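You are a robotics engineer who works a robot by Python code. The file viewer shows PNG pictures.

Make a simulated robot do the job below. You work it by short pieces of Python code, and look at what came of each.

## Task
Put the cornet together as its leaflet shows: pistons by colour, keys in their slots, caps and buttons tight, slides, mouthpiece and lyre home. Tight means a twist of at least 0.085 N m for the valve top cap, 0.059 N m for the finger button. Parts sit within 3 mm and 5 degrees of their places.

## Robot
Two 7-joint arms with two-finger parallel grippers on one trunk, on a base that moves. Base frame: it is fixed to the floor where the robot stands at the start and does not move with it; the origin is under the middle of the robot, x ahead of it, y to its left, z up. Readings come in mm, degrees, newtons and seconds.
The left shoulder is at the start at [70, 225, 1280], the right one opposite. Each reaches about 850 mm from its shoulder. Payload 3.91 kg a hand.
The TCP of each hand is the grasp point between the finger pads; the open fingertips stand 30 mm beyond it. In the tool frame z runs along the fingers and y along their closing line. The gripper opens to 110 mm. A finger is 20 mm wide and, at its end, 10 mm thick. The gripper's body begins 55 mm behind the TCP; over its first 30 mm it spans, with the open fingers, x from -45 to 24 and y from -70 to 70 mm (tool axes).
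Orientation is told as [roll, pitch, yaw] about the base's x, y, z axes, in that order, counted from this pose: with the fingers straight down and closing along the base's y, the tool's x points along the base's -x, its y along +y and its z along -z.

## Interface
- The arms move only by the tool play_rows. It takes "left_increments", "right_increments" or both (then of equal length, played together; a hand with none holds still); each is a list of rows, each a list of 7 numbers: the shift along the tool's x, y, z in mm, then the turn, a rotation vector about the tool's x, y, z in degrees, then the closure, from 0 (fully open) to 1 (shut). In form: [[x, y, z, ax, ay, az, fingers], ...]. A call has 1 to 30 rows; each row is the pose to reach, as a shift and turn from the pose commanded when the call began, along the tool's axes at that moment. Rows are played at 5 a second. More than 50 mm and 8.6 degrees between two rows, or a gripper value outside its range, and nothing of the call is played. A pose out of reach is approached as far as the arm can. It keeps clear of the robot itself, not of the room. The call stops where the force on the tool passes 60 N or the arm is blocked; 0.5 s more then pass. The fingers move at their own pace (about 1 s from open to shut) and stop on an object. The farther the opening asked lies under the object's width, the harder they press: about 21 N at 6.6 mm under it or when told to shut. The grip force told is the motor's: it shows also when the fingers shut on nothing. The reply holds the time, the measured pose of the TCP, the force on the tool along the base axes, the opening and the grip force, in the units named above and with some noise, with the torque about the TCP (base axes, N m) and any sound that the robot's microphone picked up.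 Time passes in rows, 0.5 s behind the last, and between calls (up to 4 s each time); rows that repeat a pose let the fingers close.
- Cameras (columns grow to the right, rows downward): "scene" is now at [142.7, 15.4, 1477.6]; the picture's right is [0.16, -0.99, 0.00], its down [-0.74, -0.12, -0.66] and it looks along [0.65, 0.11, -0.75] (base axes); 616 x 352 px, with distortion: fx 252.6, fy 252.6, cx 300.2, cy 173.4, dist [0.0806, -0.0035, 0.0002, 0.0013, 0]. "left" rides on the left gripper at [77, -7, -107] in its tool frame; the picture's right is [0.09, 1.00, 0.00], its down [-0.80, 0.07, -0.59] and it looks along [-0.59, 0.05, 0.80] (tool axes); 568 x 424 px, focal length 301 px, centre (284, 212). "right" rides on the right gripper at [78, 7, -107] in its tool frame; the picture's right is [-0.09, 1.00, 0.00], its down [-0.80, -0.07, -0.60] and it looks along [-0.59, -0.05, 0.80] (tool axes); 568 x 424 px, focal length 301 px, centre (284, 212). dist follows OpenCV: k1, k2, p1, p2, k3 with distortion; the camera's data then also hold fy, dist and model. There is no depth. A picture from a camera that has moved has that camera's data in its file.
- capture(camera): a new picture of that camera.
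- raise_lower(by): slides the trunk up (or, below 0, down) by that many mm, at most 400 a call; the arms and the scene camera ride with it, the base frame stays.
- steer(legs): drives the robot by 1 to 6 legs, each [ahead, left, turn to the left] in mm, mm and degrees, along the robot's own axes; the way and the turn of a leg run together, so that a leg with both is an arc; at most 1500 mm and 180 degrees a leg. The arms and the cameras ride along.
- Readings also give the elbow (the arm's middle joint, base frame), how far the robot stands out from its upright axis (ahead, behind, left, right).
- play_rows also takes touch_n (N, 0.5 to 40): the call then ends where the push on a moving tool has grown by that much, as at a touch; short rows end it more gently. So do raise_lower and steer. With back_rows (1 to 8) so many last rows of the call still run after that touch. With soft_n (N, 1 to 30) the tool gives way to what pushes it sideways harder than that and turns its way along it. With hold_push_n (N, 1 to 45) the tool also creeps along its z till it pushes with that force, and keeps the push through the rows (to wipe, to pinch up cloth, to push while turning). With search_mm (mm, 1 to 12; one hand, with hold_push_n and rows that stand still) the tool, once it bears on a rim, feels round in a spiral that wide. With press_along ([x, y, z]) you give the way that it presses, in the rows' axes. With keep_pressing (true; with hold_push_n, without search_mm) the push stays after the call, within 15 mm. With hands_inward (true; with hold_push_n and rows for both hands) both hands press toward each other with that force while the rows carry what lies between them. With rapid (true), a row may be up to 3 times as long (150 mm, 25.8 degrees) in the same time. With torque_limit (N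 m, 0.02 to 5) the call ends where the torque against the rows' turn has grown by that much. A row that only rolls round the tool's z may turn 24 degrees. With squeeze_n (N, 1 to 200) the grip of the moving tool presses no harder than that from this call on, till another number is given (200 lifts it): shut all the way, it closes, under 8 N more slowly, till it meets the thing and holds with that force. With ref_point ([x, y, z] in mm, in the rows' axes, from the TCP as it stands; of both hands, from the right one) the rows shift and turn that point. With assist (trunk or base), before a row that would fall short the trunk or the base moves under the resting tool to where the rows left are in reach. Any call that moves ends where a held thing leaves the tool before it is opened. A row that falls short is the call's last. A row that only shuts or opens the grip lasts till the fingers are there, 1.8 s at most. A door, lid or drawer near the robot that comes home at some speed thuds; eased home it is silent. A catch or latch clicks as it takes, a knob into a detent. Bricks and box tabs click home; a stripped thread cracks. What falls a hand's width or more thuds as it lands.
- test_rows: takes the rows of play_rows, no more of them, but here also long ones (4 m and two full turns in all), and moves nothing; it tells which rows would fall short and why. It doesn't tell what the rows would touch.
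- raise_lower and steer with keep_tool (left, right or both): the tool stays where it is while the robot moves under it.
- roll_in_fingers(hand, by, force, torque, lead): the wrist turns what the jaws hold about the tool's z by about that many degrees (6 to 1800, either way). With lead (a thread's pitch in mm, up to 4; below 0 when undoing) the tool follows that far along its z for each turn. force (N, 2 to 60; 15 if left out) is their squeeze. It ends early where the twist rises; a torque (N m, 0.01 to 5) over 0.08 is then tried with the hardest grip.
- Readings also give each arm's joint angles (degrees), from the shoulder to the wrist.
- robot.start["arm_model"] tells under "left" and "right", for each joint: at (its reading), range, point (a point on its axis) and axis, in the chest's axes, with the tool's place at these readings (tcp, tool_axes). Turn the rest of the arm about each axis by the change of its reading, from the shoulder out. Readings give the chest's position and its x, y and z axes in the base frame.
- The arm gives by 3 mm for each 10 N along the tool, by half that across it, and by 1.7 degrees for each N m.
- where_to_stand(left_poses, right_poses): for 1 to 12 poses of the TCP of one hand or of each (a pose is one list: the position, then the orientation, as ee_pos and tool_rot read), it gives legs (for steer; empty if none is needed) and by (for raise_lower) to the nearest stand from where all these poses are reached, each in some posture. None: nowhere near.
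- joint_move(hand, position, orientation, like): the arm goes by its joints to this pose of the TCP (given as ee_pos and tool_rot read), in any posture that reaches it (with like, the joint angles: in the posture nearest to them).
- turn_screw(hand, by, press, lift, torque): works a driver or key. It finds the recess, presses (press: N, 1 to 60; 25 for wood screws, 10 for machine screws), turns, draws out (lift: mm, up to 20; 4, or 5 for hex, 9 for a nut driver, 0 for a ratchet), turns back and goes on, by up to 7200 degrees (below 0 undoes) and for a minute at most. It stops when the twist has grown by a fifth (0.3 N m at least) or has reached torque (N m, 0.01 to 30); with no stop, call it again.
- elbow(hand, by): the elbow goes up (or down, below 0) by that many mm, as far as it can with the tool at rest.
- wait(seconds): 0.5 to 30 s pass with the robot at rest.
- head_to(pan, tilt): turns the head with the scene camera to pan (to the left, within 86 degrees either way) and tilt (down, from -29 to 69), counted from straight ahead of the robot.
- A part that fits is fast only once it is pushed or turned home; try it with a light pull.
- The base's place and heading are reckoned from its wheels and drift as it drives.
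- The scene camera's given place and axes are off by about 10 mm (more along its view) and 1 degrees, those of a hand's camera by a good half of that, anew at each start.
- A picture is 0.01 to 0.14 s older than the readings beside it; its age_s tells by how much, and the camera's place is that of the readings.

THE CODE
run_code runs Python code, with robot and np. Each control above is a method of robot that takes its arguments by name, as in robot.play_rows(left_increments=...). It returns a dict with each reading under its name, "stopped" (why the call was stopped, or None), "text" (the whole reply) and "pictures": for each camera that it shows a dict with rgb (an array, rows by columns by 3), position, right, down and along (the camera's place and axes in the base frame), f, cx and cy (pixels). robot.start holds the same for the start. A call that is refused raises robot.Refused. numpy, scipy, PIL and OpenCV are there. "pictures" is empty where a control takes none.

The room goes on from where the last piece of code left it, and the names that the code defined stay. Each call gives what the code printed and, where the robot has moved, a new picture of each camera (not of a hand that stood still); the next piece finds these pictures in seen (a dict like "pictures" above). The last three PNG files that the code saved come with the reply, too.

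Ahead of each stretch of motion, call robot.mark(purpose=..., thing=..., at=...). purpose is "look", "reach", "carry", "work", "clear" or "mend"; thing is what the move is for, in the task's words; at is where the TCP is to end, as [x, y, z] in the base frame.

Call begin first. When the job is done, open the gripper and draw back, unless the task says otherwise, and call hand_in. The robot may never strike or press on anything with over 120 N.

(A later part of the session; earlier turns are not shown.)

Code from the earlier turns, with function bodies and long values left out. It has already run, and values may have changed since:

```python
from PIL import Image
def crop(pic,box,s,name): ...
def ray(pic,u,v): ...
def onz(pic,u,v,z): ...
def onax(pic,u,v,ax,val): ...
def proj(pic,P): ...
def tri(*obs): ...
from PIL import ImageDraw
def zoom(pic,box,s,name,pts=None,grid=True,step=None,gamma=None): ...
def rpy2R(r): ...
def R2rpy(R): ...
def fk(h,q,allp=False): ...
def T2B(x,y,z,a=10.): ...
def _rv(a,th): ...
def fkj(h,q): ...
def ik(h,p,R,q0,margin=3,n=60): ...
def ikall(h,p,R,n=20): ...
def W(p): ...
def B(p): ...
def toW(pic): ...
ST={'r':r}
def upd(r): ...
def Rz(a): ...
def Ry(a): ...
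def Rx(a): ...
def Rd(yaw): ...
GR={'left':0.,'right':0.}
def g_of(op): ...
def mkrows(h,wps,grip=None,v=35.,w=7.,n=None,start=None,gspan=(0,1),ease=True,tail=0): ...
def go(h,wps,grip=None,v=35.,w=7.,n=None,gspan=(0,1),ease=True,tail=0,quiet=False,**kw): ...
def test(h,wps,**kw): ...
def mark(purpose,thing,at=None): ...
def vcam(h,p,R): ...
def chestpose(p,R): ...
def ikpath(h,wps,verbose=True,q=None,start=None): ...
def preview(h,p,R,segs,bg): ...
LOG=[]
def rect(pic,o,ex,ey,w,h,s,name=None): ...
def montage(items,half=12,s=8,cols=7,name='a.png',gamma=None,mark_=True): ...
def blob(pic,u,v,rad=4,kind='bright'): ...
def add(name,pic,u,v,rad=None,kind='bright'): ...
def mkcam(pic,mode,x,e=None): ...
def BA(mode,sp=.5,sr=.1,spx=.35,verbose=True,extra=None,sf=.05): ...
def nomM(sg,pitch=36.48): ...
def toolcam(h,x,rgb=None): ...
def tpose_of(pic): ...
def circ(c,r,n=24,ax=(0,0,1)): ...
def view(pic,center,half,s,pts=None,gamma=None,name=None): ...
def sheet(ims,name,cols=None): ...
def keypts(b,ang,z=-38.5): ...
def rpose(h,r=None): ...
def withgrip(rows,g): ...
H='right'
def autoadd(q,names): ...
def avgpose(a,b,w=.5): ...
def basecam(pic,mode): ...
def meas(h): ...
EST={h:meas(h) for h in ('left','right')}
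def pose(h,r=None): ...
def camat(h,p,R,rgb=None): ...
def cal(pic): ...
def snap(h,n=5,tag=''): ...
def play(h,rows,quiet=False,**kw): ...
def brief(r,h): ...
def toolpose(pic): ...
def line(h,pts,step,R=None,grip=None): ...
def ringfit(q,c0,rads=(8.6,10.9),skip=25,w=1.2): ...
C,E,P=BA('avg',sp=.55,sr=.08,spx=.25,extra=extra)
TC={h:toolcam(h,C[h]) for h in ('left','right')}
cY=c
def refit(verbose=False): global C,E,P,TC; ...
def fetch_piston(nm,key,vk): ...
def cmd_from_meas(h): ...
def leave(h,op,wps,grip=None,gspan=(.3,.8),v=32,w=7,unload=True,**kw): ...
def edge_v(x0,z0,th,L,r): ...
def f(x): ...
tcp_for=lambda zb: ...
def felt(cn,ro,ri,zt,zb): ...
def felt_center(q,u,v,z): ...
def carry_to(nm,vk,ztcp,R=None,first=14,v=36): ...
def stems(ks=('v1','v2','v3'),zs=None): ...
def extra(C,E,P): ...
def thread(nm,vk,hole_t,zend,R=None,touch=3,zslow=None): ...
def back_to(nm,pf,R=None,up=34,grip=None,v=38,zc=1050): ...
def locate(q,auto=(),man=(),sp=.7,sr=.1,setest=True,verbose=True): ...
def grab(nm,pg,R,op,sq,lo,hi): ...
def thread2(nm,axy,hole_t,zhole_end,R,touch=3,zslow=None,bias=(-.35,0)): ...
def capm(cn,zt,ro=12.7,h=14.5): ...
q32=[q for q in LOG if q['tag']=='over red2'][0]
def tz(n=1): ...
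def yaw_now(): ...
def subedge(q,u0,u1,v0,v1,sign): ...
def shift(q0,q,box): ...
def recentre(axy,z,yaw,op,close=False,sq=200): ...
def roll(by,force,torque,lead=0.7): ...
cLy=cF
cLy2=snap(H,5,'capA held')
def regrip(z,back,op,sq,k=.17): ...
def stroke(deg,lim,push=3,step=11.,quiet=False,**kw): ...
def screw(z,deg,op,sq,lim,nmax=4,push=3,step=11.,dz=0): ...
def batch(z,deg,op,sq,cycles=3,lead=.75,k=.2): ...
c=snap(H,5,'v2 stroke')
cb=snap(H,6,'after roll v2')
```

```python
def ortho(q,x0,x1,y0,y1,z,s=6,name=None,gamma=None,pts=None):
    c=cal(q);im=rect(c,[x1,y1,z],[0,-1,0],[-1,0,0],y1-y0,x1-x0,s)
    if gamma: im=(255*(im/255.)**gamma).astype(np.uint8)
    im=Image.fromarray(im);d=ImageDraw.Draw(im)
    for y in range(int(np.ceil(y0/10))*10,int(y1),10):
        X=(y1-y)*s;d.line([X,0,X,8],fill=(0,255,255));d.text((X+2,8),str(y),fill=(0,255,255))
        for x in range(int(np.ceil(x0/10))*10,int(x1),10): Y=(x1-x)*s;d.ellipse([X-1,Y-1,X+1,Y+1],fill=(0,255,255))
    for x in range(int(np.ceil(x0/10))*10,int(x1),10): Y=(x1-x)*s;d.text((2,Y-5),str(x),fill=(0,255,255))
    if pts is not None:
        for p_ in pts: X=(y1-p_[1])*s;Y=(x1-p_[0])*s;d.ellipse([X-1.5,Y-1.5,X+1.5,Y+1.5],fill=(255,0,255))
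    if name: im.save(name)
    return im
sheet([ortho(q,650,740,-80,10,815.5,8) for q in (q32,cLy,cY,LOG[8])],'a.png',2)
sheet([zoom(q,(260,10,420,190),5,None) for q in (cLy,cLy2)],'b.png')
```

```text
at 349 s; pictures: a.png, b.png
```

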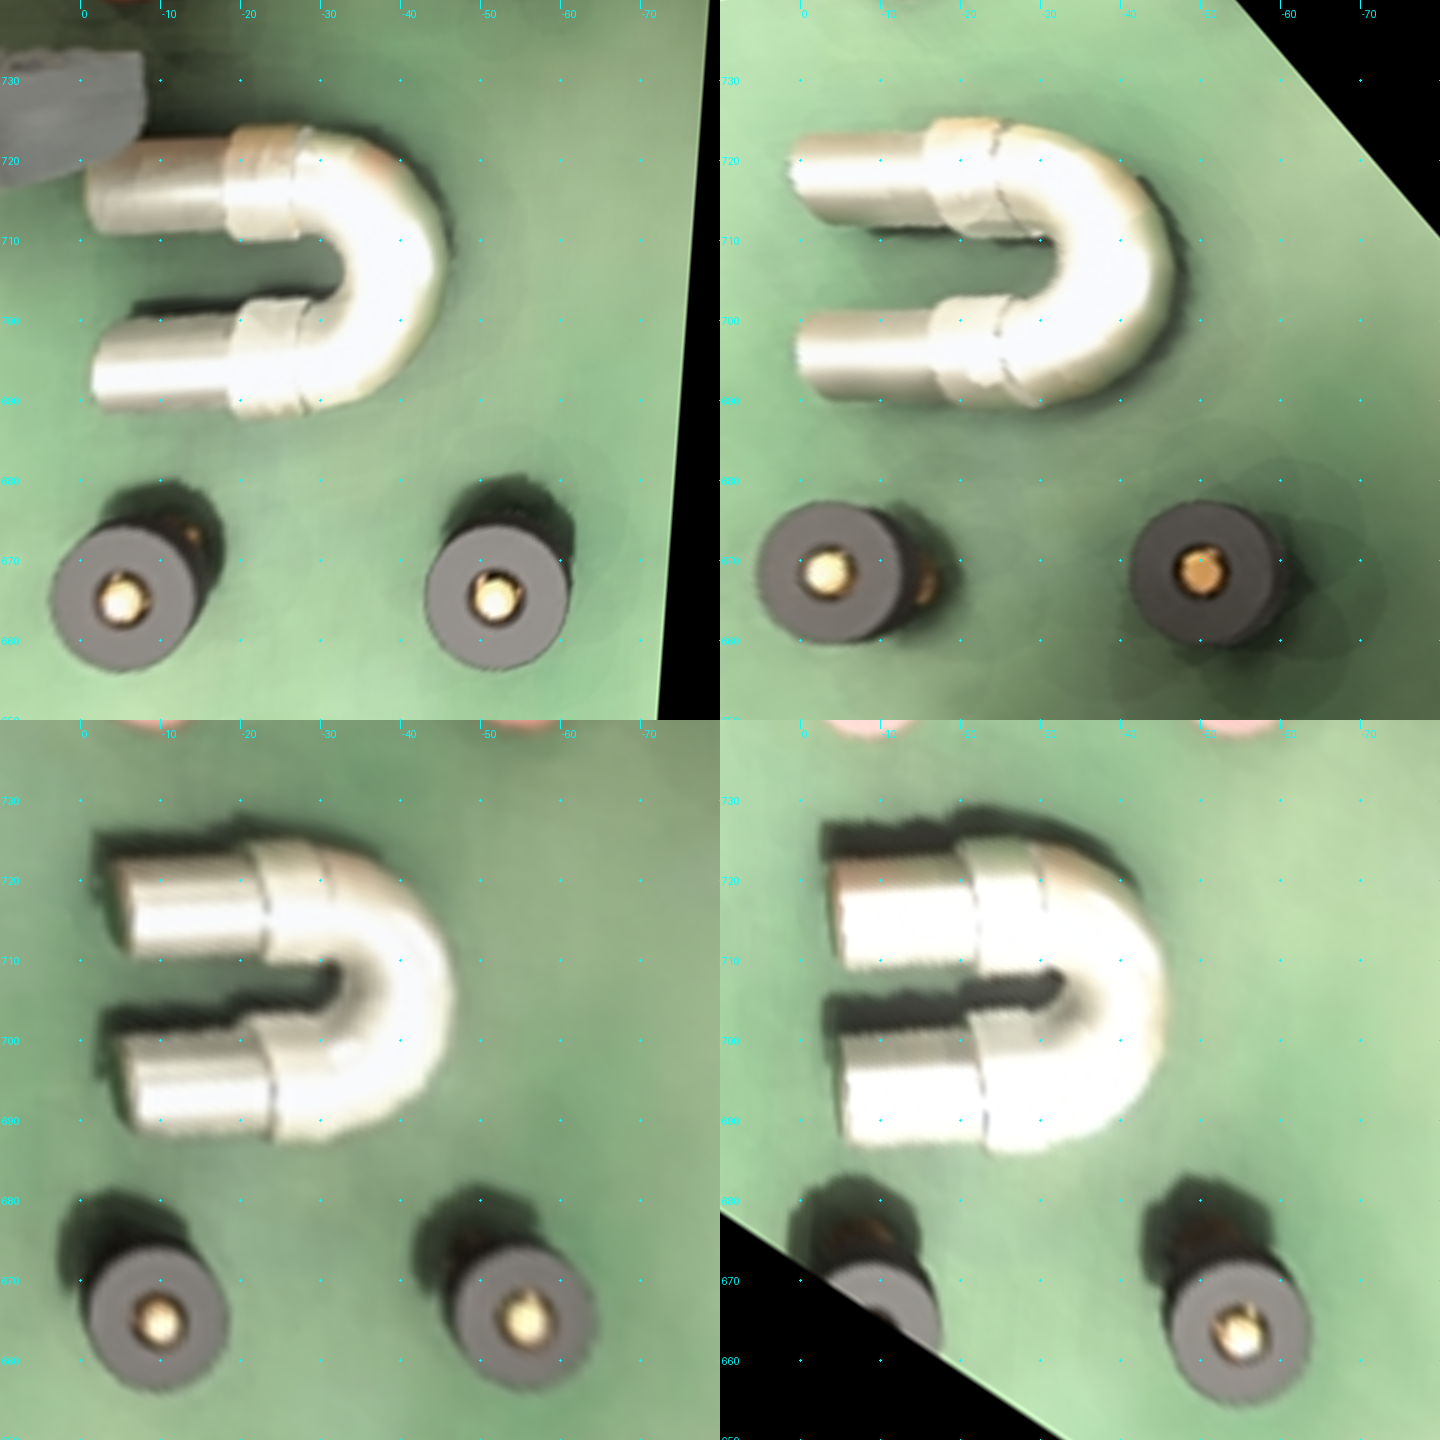

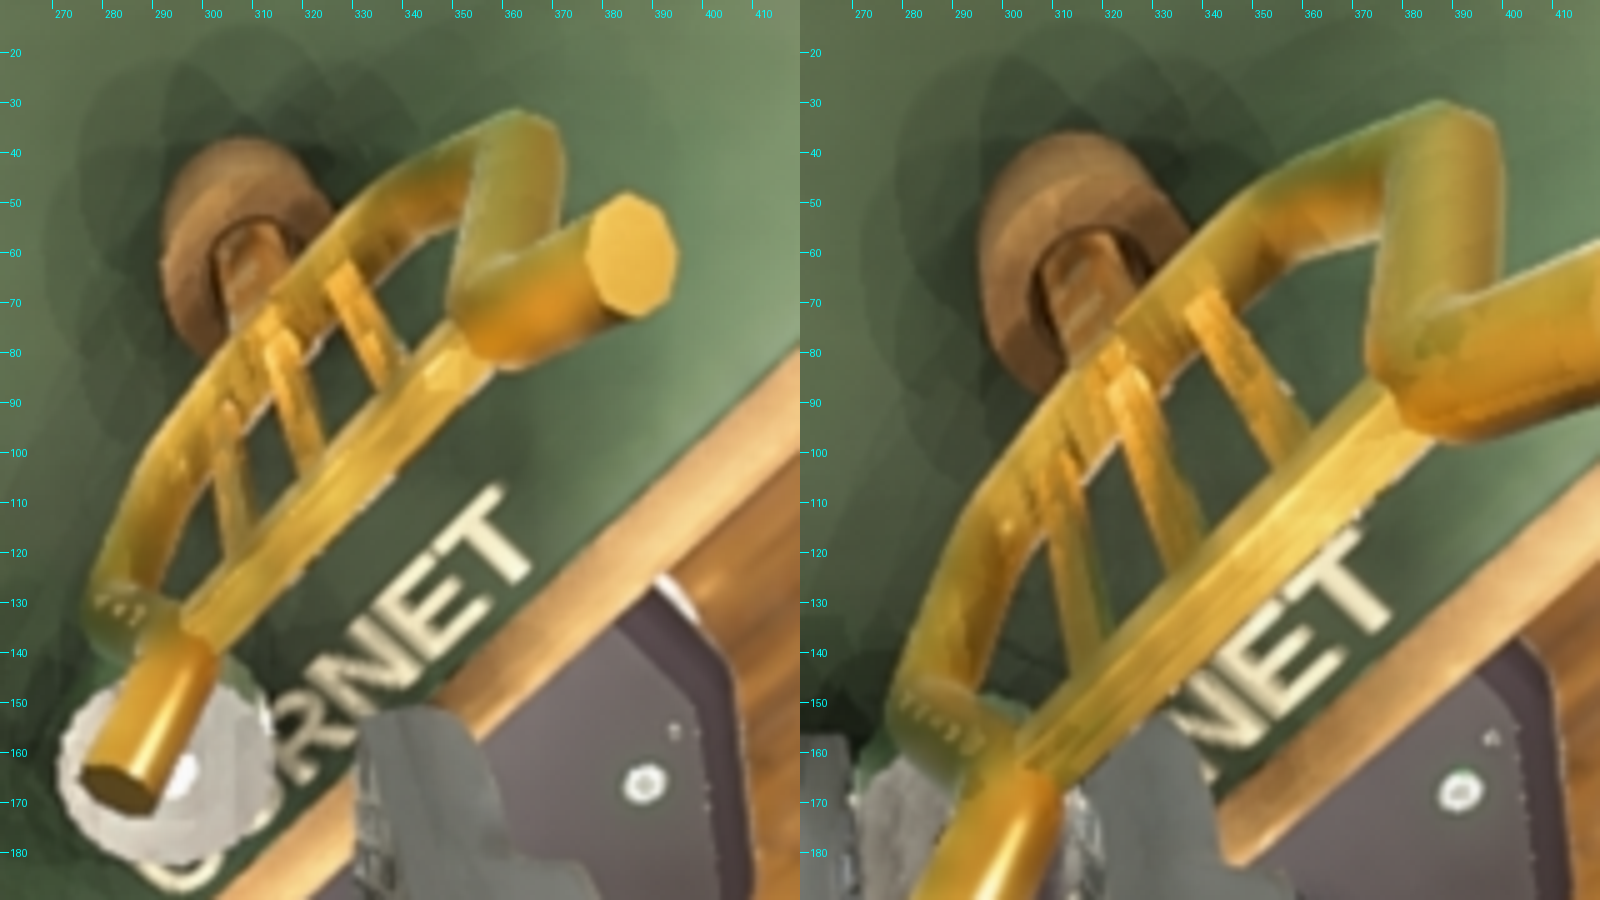

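```python
locate(cb,[],[(P['st3'],(304.3,139.8)),(P['st2'],(294.7,200.0)),(P['st1'],(287.3,247.7))])
p0,R0=EST[H];pf=np.r_[P['blk3'][:2],868.];RC=Rd(90)
wps=[(p0+[0,0,34],R0),([722,205,1045],Rd(97)),([685,45,1035],Rd(93)),([670,-42,960],RC),([668.6,-52,905],RC),(pf,RC)]
mark('reach','black felt washer',pf-[0,0,22])
go(H,wps,v=40,w=8,grip=g_of(25),gspan=(.3,.7))
c=snap(H,6,'over blk3');cF=c
locate(cF,['blk3','blk2','pin3','pin2','pin1','btn1'])
zoom(c,(255,120,335,200),11,'a.png',step=5,gamma=.6,pts=proj(cal(c),felt(P['blk3'],9,3.2,821,817.3)))
```

```text
located [732.29 281.44 983.06] shift [ 0.21 -0.36 -0.69 -0.01 -0.    0.04] [('m', [-0.0, -0.0]), ('m', [-0.5, 0.1]), ('m', [0.7, -0.2])]
right t=353.0 p=[669.2 -53.3 868.3] (meas-pred [ 1.1 -0.6  0.5]) rpy=[-0. -0. 90.] F=[ 0.3  0.4 -0.1] T=[0.02, -0.003, -0.01] open=24.7 gf=0.1 q=[  92   51 -123  115  -60  -12   60]
located [670.09 -52.82 867.96] shift [ 0.94  0.47 -0.33  0.04 -0.02  0.06] [('blk3', [0.0, 0.3]), ('blk2', [-0.4, 0.0]), ('pin3', [0.1, -0.4]), ('pin2', [-1.9, -4.0]), ('pin1', [1.0, 3.2]), ('btn1', [0.2, 0.1])]
at 353 s; pictures: scene, right, a.png
```

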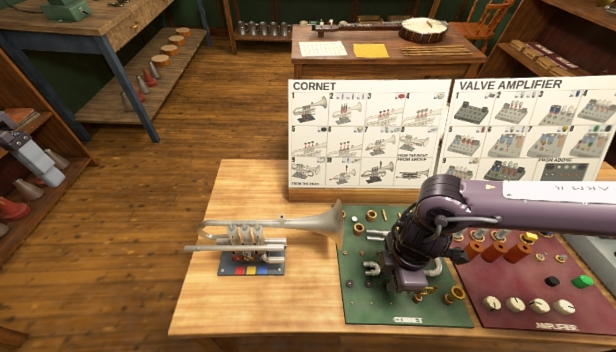

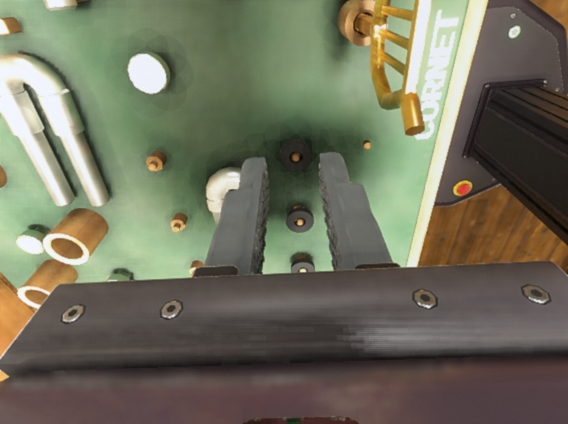

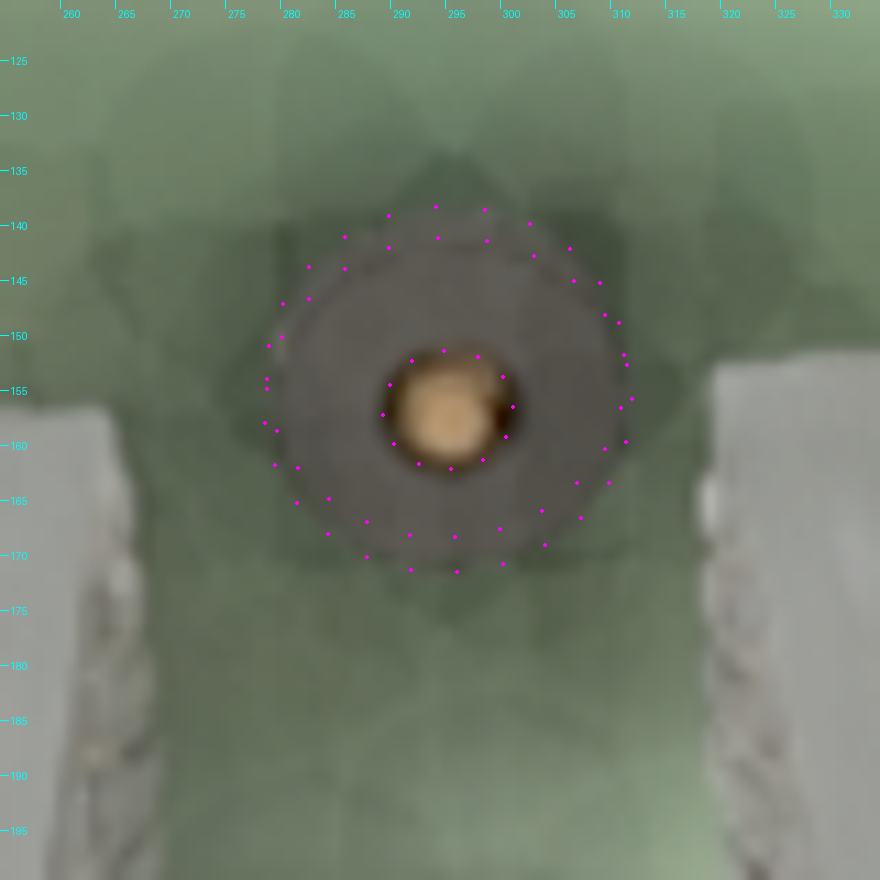

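```python
grab('black felt washer',[668.5,-53.1,846.2],Rd(90),24,10,15,18.5)
carry_to('black felt washer','v3',1012)
c=snap(H,8,'blk3 over stem');cG=c
def caps(): return np.vstack([circ(np.r_[P[k][:2],958.7],11.5) for k in ('v1','v2','v3')]+[circ(P[k],1.7,8) for k in ('st1','st2','st3')])
zoom(c,(255,120,335,265),9,'a.png',step=5,gamma=.9,pts=proj(cal(c),caps()))
```

```text
right t=356.0 p=[668.3 -53.3 846.1] (meas-pred [-0.7 -0.9 -0.5]) rpy=[-0.  0. 90.] F=[-0.9  0.3 -0.1] T=[0.018, 0.048, 0.02] open=15.9 gf=10.5 q=[  89   50 -124  112  -57  -13   59]
right t=360.5 p=[ 731.6  253.7 1011.6] (meas-pred [-0.7  0.1 -0.8]) rpy=[-0.  0. 90.] F=[-0.1 -0.8 -0.5] T=[0.02, -0.003, -0.02] open=15.9 gf=10.7 q=[ 108   -5 -112   85  -68   20   90]
at 361 s; pictures: scene, right, a.png
```

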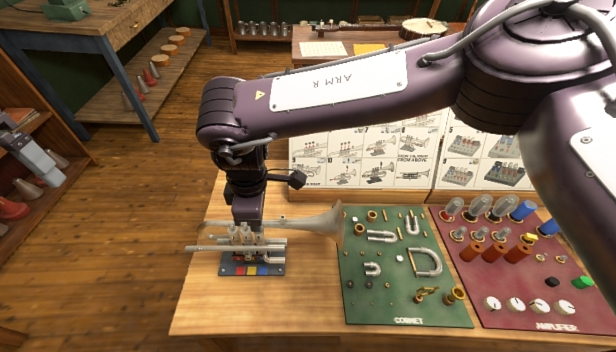

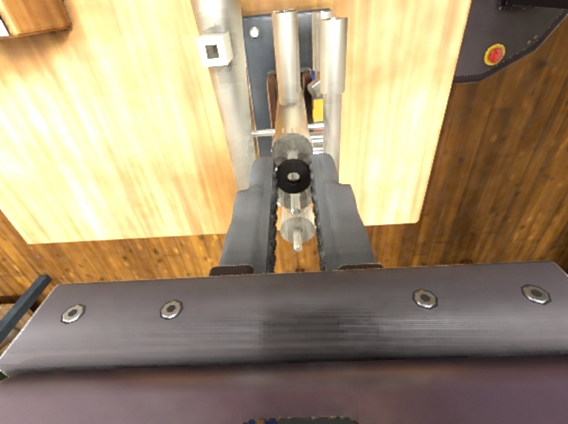

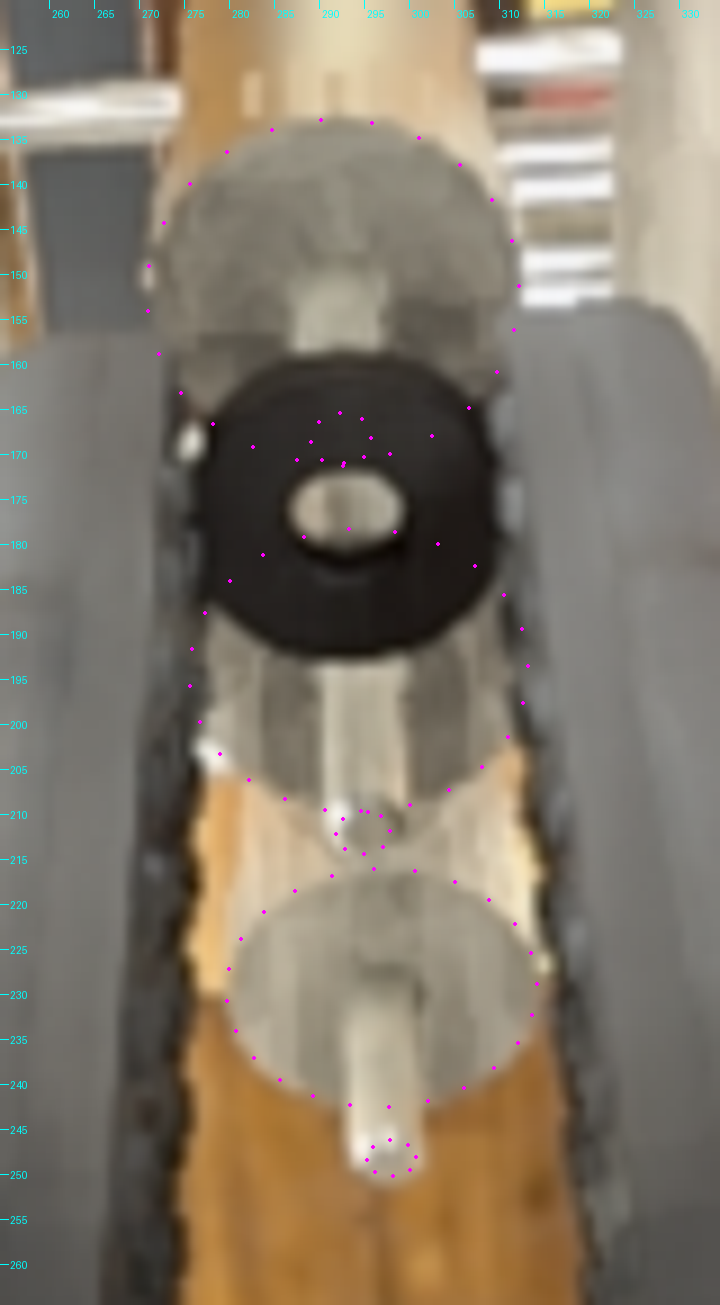

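```python
locate(cG,['lyrehole','scBR'],[(P['st2'],(295.2,211.9)),(P['st1'],(297.9,248.8))])
hole=onz(TC[H],293.0,177.3,25.1);print(hole)
r=thread2('black felt washer',P['st3'],hole,964.6,Rd(90))
c=snap(H,4,'blk3 threaded');a=zoom(c,(255,130,335,230),8,None,step=5,gamma=.7)
assert EST[H][0][2]<992
mark('clear','black felt washer',EST[H][0]);play(H,[[0,0,0,0,0,0,g_of(25)]])
c=snap(H,4,'blk3 dropped');b=zoom(c,(255,130,335,230),8,None,step=5,gamma=.7,pts=proj(cal(c),circ(np.r_[P['st3'][:2],962.3],8.7)))
sheet([a,b],'a.png')
```

```text
located [ 731.8   254.48 1010.66] shift [ 0.21  0.74 -0.91 -0.02 -0.05  0.1 ] [('m', [-0.1, 0.1]), ('m', [0.3, -0.4]), ('lyrehole', [-0.1, 0.2]), ('scBR', [-0.1, 0.0])]
[ 0.32 -0.05 25.1 ]
right t=362.5 p=[731.2 254.1 990. ] (meas-pred [-0.8 -0.3  1.2]) rpy=[-0.  0. 90.] F=[-0.4  0.5 -0.9] T=[0.02, -0.003, 0.0] open=15.9 gf=10.3 q=[ 106   -6 -113   84  -67   18   90]
right t=363.2 p=[731.1 254.1 990.4] (meas-pred [-0.2  0.1  1.4]) rpy=[-0.  -0.  90.1] F=[ 0.4 -0.7 -0.6] T=[-0.008, 0.012, 0.04] open=24.7 gf=0.1 q=[ 106   -6 -113   84  -67   18   90]
at 363 s; pictures: scene, right, a.png
```

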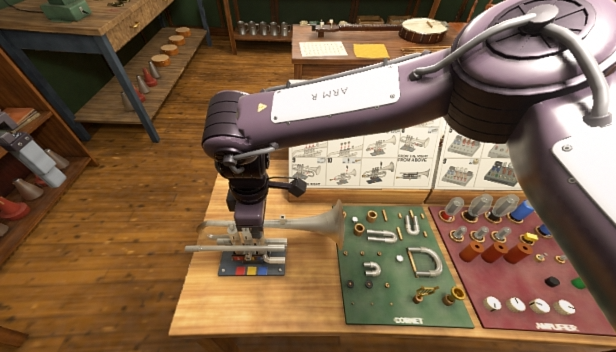

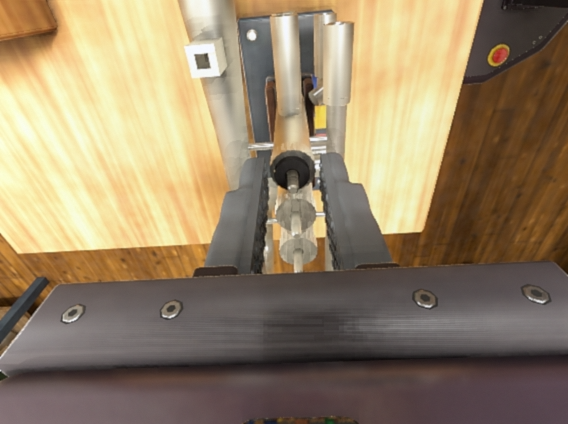

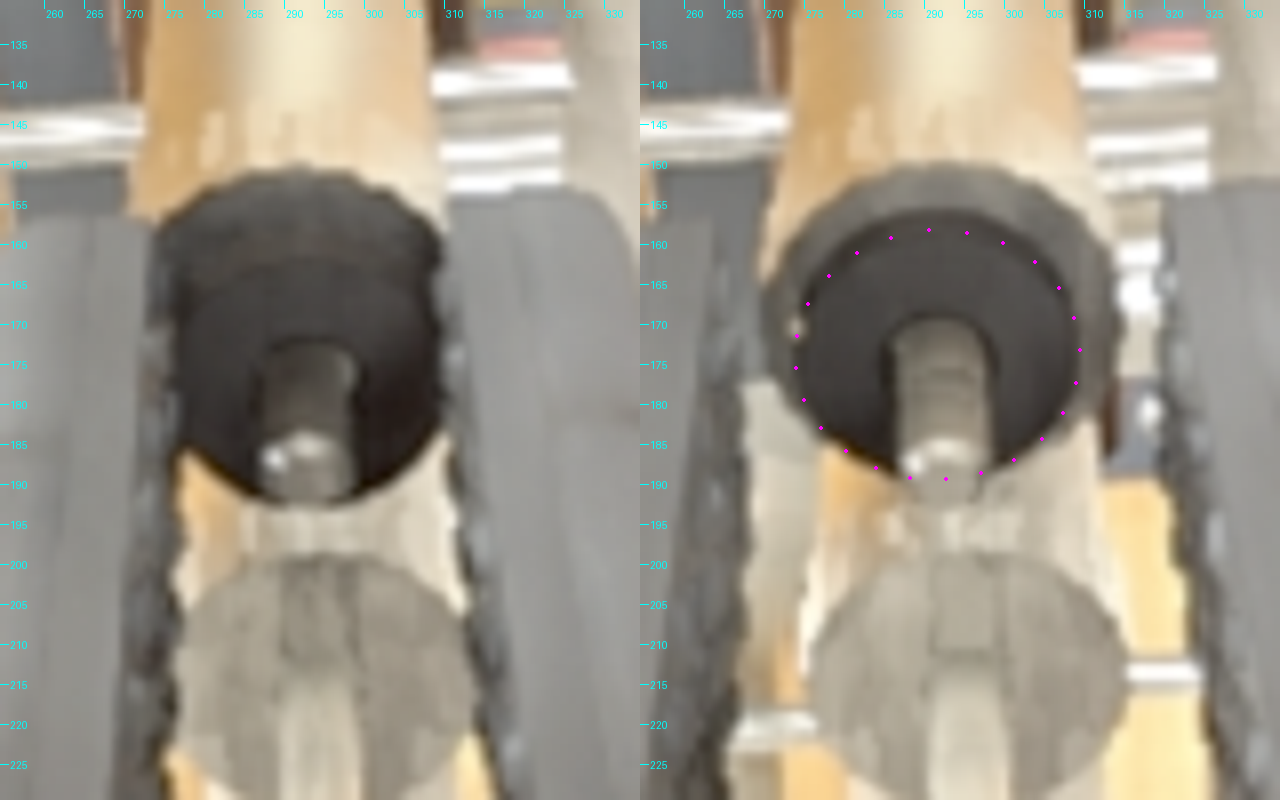

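```python
p0,R0=EST[H];pf=np.r_[P['blk2'][:2],868.];RC=Rd(160)
wps=[(p0+[0,0,26],R0),([720,190,1042],Rd(105)),([685,55,1035],Rd(135)),([668,-8,965],Rd(157)),([668.3,-8.5,905],RC),(pf,RC)]
mark('reach','black felt washer',pf-[0,0,22])
go(H,wps,v=40,w=8,grip=g_of(24),gspan=(.3,.7))
c=snap(H,6,'over blk2');cF=c
locate(cF,['blk2','pin3','btn1'])
zoom(c,(255,120,335,200),11,'a.png',step=5,gamma=.6,pts=proj(cal(c),felt(P['blk2'],8.7,3.2,821,817.3)))
```

```text
right t=366.7 p=[668.1  -8.6 868.5] (meas-pred [-0.6 -0.7  0.8]) rpy=[ -0.   0. 160.] F=[-0.6 -0.3 -0.7] T=[-0.006, 0.021, -0.01] open=24.7 gf=0.0 q=[  92   42 -123  115  -60  -11   -1]
located [668.1   -8.   868.94] shift [0.03 0.65 0.49 0.   0.   0.02] [('blk2', [-0.2, 0.1]), ('pin3', [0.2, -0.1])]
at 367 s; pictures: scene, right, a.png
```

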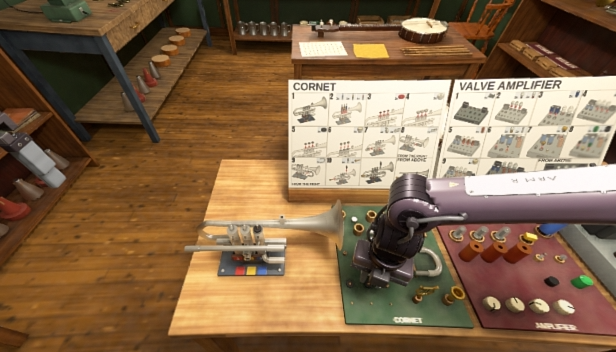

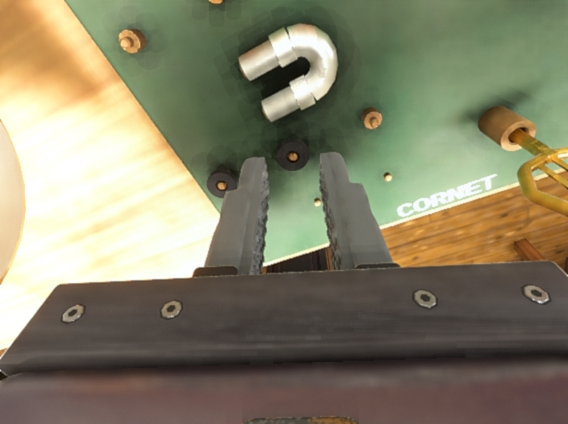

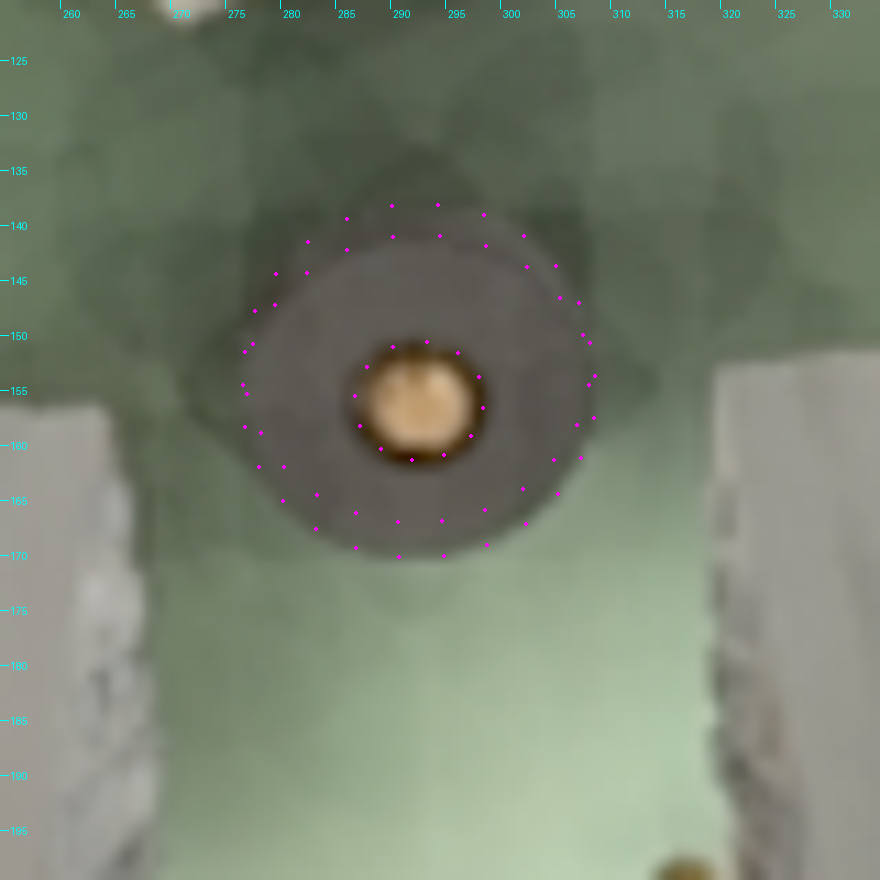

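```python
cS2nd=cF
grab('black felt washer',[668.3,-8.5,846.2],RC,23,10,15,18.5)
p0,R0=EST[H];t=np.r_[P['st2'][:2],1012];R1_=Rd(100)
wps=[(p0+[0,0,14],R0),([667,-9,935],Rd(158)),([680,25,1028],Rd(140)),([718,150,1050],Rd(115)),([t[0],t[1]-18,1038],Rd(102)),(t,R1_)]
mark('carry','black felt washer',t)
go(H,wps,v=36,w=8)
c=snap(H,8,'blk2 over stem');cG=c
zoom(c,(255,80,335,225),9,'a.png',step=5,gamma=.9,pts=proj(cal(c),caps()))
```

```text
right t=368.9 p=[668.2  -8.7 846. ] (meas-pred [-0.3 -0.9 -0.9]) rpy=[ -0.1   0.  160. ] F=[-0.3  1.4  1.7] T=[0.02, -0.003, -0.03] open=16.9 gf=10.5 q=[  89   41 -124  112  -57  -13   -4]
right t=372.6 p=[ 731.8  281.4 1011.7] (meas-pred [-0.6 -0.9 -0.5]) rpy=[  0.1   0.  100. ] F=[ 0.9  0.4 -0.8] T=[0.013, 0.018, 0.02] open=16.9 gf=10.1 q=[ 107  -10 -111   78  -70   21   79]
at 373 s; pictures: scene, right, a.png
```

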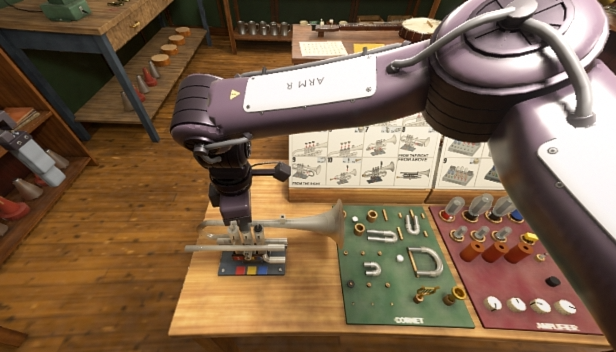

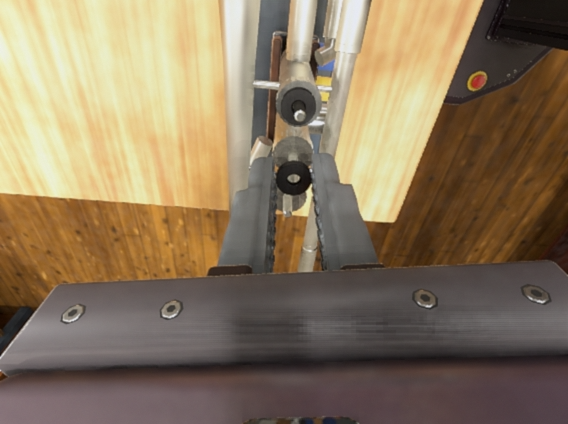

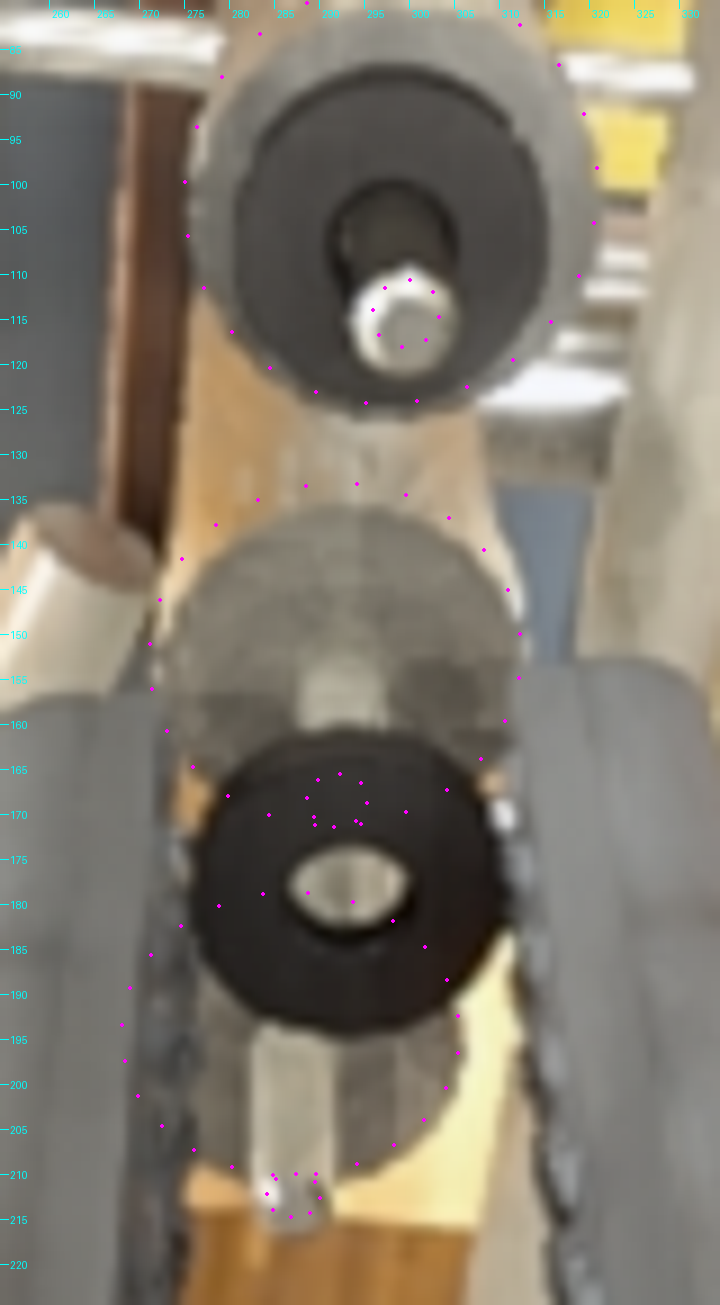

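```python
import inspect
locate(cG,[],[(P['st3'],(299.8,116.0)),(P['st1'],(287.0,213.7))])
hole=onz(TC[H],293.2,179.2,25.0);print(hole)
r=thread2('black felt washer',P['st2'],hole,964.6,R1_)
print(EST[H][0], r['stopped'])
if EST[H][0][2]<992:
    mark('clear','black felt washer',EST[H][0])
    r=play(H,[[0,0,0,0,0,0,g_of(25)]])
q=snap(H,3,'blk2 released')
zoom(q,(220,90,370,250),5,'z.png')
```

```text
located [ 731.85  280.79 1011.34] shift [ 0.09 -0.6  -0.38 -0.01 -0.    0.02] [('m', [-0.1, -0.0]), ('m', [0.1, -0.1])]
[-0.68 -0.02 25.  ]
right t=374.1 p=[ 733.3  283.1 1005.2] (meas-pred [ 1.4  1.9 15.6]) rpy=[  0.2   0.2 100. ] F=[-0.5  0.1  0.1] T=[-0.026, 0.025, 0.05] open=16.9 gf=10.0 q=[ 107  -11 -111   78  -70   21   79]
    stopped in row 5 (right hand): the force on the tool changed by as much as was asked; the commanded pose now lies on the row's line, as far along as the tool got
   STOPPED: stopped in row 5 (right hand): the force on the tool changed by as much as was asked; the commanded pose now lies on the row's line, as far along as the tool got
[ 733.28  283.08 1005.16] stopped in row 5 (right hand): the force on the tool changed by as much as was asked; the commanded pose now lies on the row's line, as far along as the tool got
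at 374 s; pictures: scene, right, z.png
```

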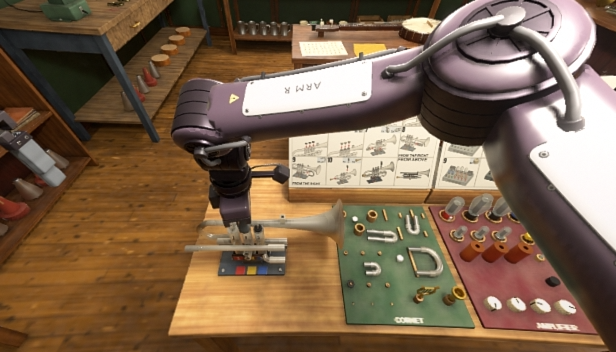

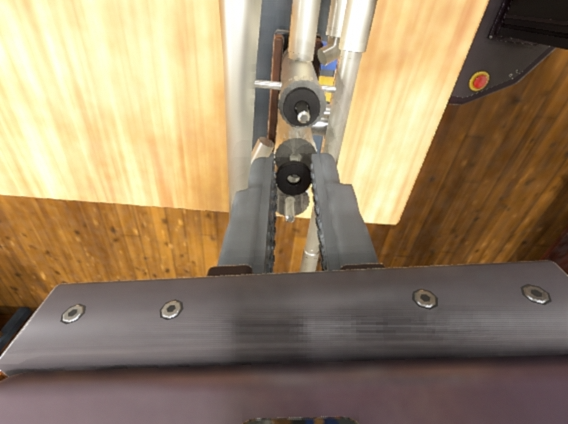

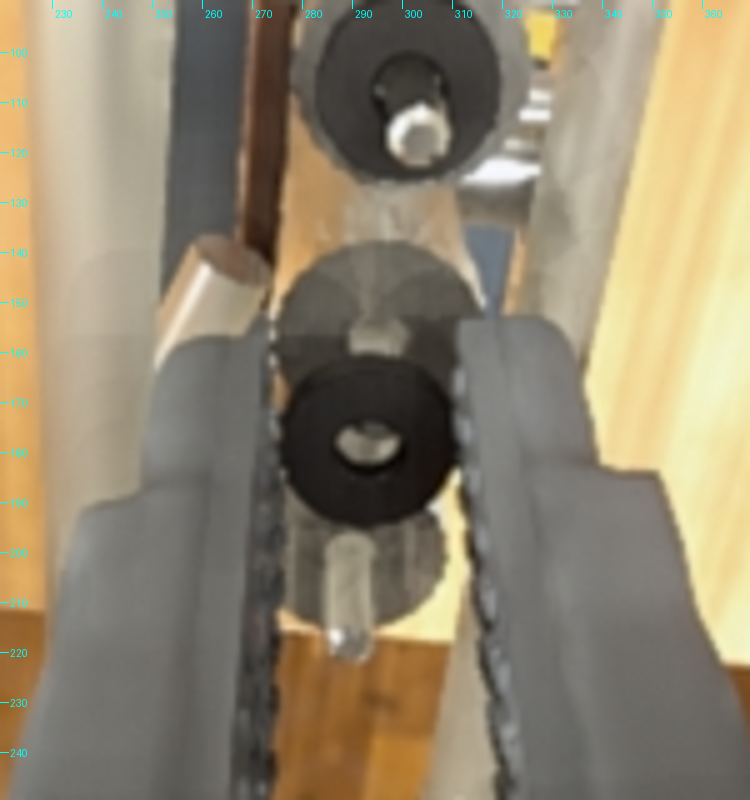

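```python
cG2=snap(H,6,'blk2 touching')
print(cG2['est'][0])
cam=camat(H,*cG2['est'])
pts=[proj(cam,P[k]) for k in ('st1','st2','st3')]
print(pts)
zoom(cG2,(265,95,325,230),9,'z.png',pts=pts,step=5)
print(P['st1'],P['st2'],P['st3'])
```

```text
[ 733.28  283.08 1005.16]
[array([290.14, 217.47]), array([295.55, 172.18]), array([304.04, 116.  ])]
[731.63 310.01 976.19] [732.09 281.87 976.26] [731.79 253.88 976.6 ]
at 374 s; pictures: z.png
```

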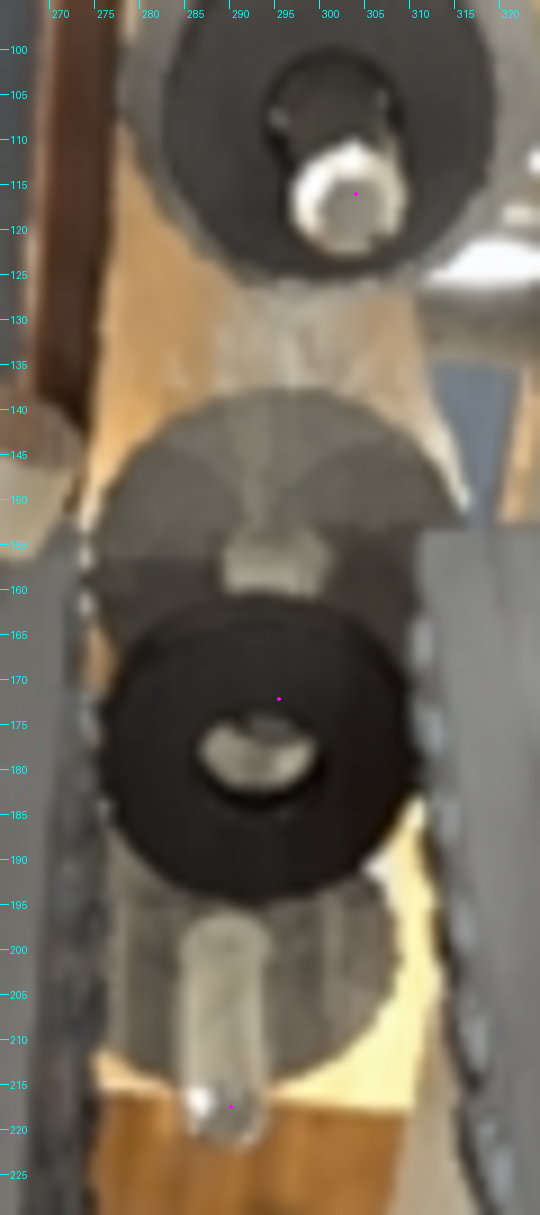

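```python
locate(cG2,[],[(P['st3'],(303.4,117.2)),(P['st1'],(288.9,218.2))],sp=1.5)
p,R=EST[H]
print('stem in tool',R.T@(P['st2']-p))
for z in (23,24,25,26,27): print(z,onz(TC[H],293.2,179.0,z), proj(TC[H],np.r_[onz(TC[H],293.2,179.0,z)[:2],z+3.7]))
cam=camat(H,p,R);print(proj(cam,P['st2']))
zoom(cG2,(272,155,315,200),20,'z.png',pts=[proj(cam,P['st2']+[2.3*np.cos(a),2.3*np.sin(a),0]) for a in np.arange(0,6.28,.4)],step=2,gamma=.55)
print([ (i,l.get('tag')) if isinstance(l,dict) else i for i,l in enumerate(LOG)][-14:])
```

```text
located [ 732.91  282.57 1005.06] shift [-0.37 -0.51 -0.1   0.    0.    0.05] [('m', [-0.3, -0.0]), ('m', [0.4, 0.0])]
stem in tool [ 0.48  0.85 28.8 ]
23 [ 0.61  0.02 23.  ] [293.05 175.12]
24 [ 0.02  0.   24.  ] [293.05 175.15]
25 [-0.57 -0.01 25.  ] [293.05 175.18]
26 [-1.15 -0.03 26.  ] [293.05 175.21]
27 [-1.74 -0.04 27.  ] [293.05 175.24]
[294.68 173.11]
[(65, 'cap over v2'), (66, 'cap on v2'), (67, 'v2 stroke'), (68, 'v2 stroke'), (69, 'v2 stroke'), (70, 'after roll v2'), (71, 'over blk3'), (72, 'blk3 over stem'), (73, 'blk3 threaded'), (74, 'blk3 dropped'), (75, 'over blk2'), (76, 'blk2 over stem'), (77, 'blk2 released'), (78, 'blk2 touching')]
at 374 s; pictures: z.png
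```

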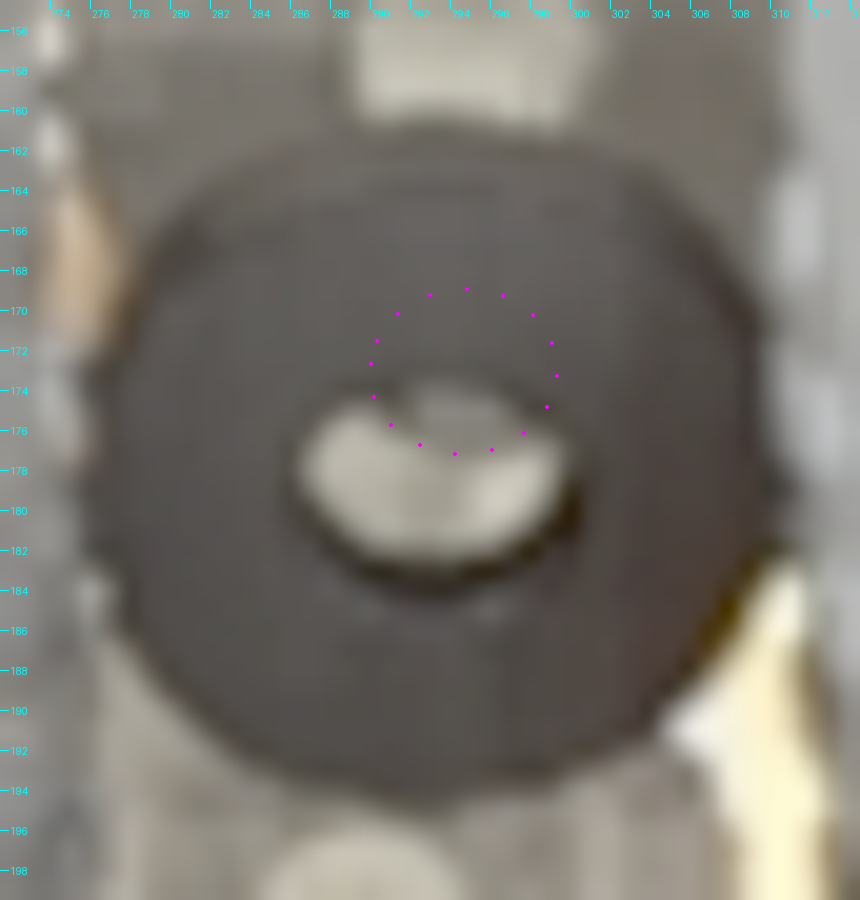

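```python
g=GR[H]
mark('work','black felt washer',[732.1,281.9,989.6])
rows=[[1.0,0.8,-0.6,0,0,0,g],[1.0,0.8,1.2,0,0,0,g],[1.0,0.8,3.0,0,0,0,g],[1.0,0.8,6.5,0,0,0,g],[1.0,0.8,11,0,0,0,g],[1.0,0.8,15.4,0,0,0,g]]
r=play(H,rows,touch_n=3)
if EST[H][0][2]<992:
    mark('clear','black felt washer',EST[H][0])
    r=play(H,[[0,0,0,0,0,0,g_of(25)]])
q=snap(H,3,'blk2 released')
zoom(q,(220,90,370,250),5,'z.png')
```

```text
right t=376.1 p=[732.  279.9 990.2] (meas-pred [-0.2 -1.5  0.5]) rpy=[  0.1   0.1 100. ] F=[0.2 1.1 1.7] T=[0.008, -0.012, 0.0] open=16.9 gf=10.4 q=[ 105  -10 -112   78  -68   19   79]
    stopped in row 6 (right hand): the force on the tool changed by as much as was asked; the commanded pose now lies on the row's line, as far along as the tool got
   STOPPED: stopped in row 6 (right hand): the force on the tool changed by as much as was asked; the commanded pose now lies on the row's line, as far along as the tool got
right t=376.9 p=[732.  279.7 990.2] (meas-pred [-0.2 -0.9 -0.1]) rpy=[ 0.1 -0.  99.9] F=[ 0.5 -0.9 -1.3] T=[-0.018, 0.013, -0.01] open=25.0 gf=0.1 q=[ 105  -10 -112   79  -68   19   79]
at 377 s; pictures: scene, right, z.png
```

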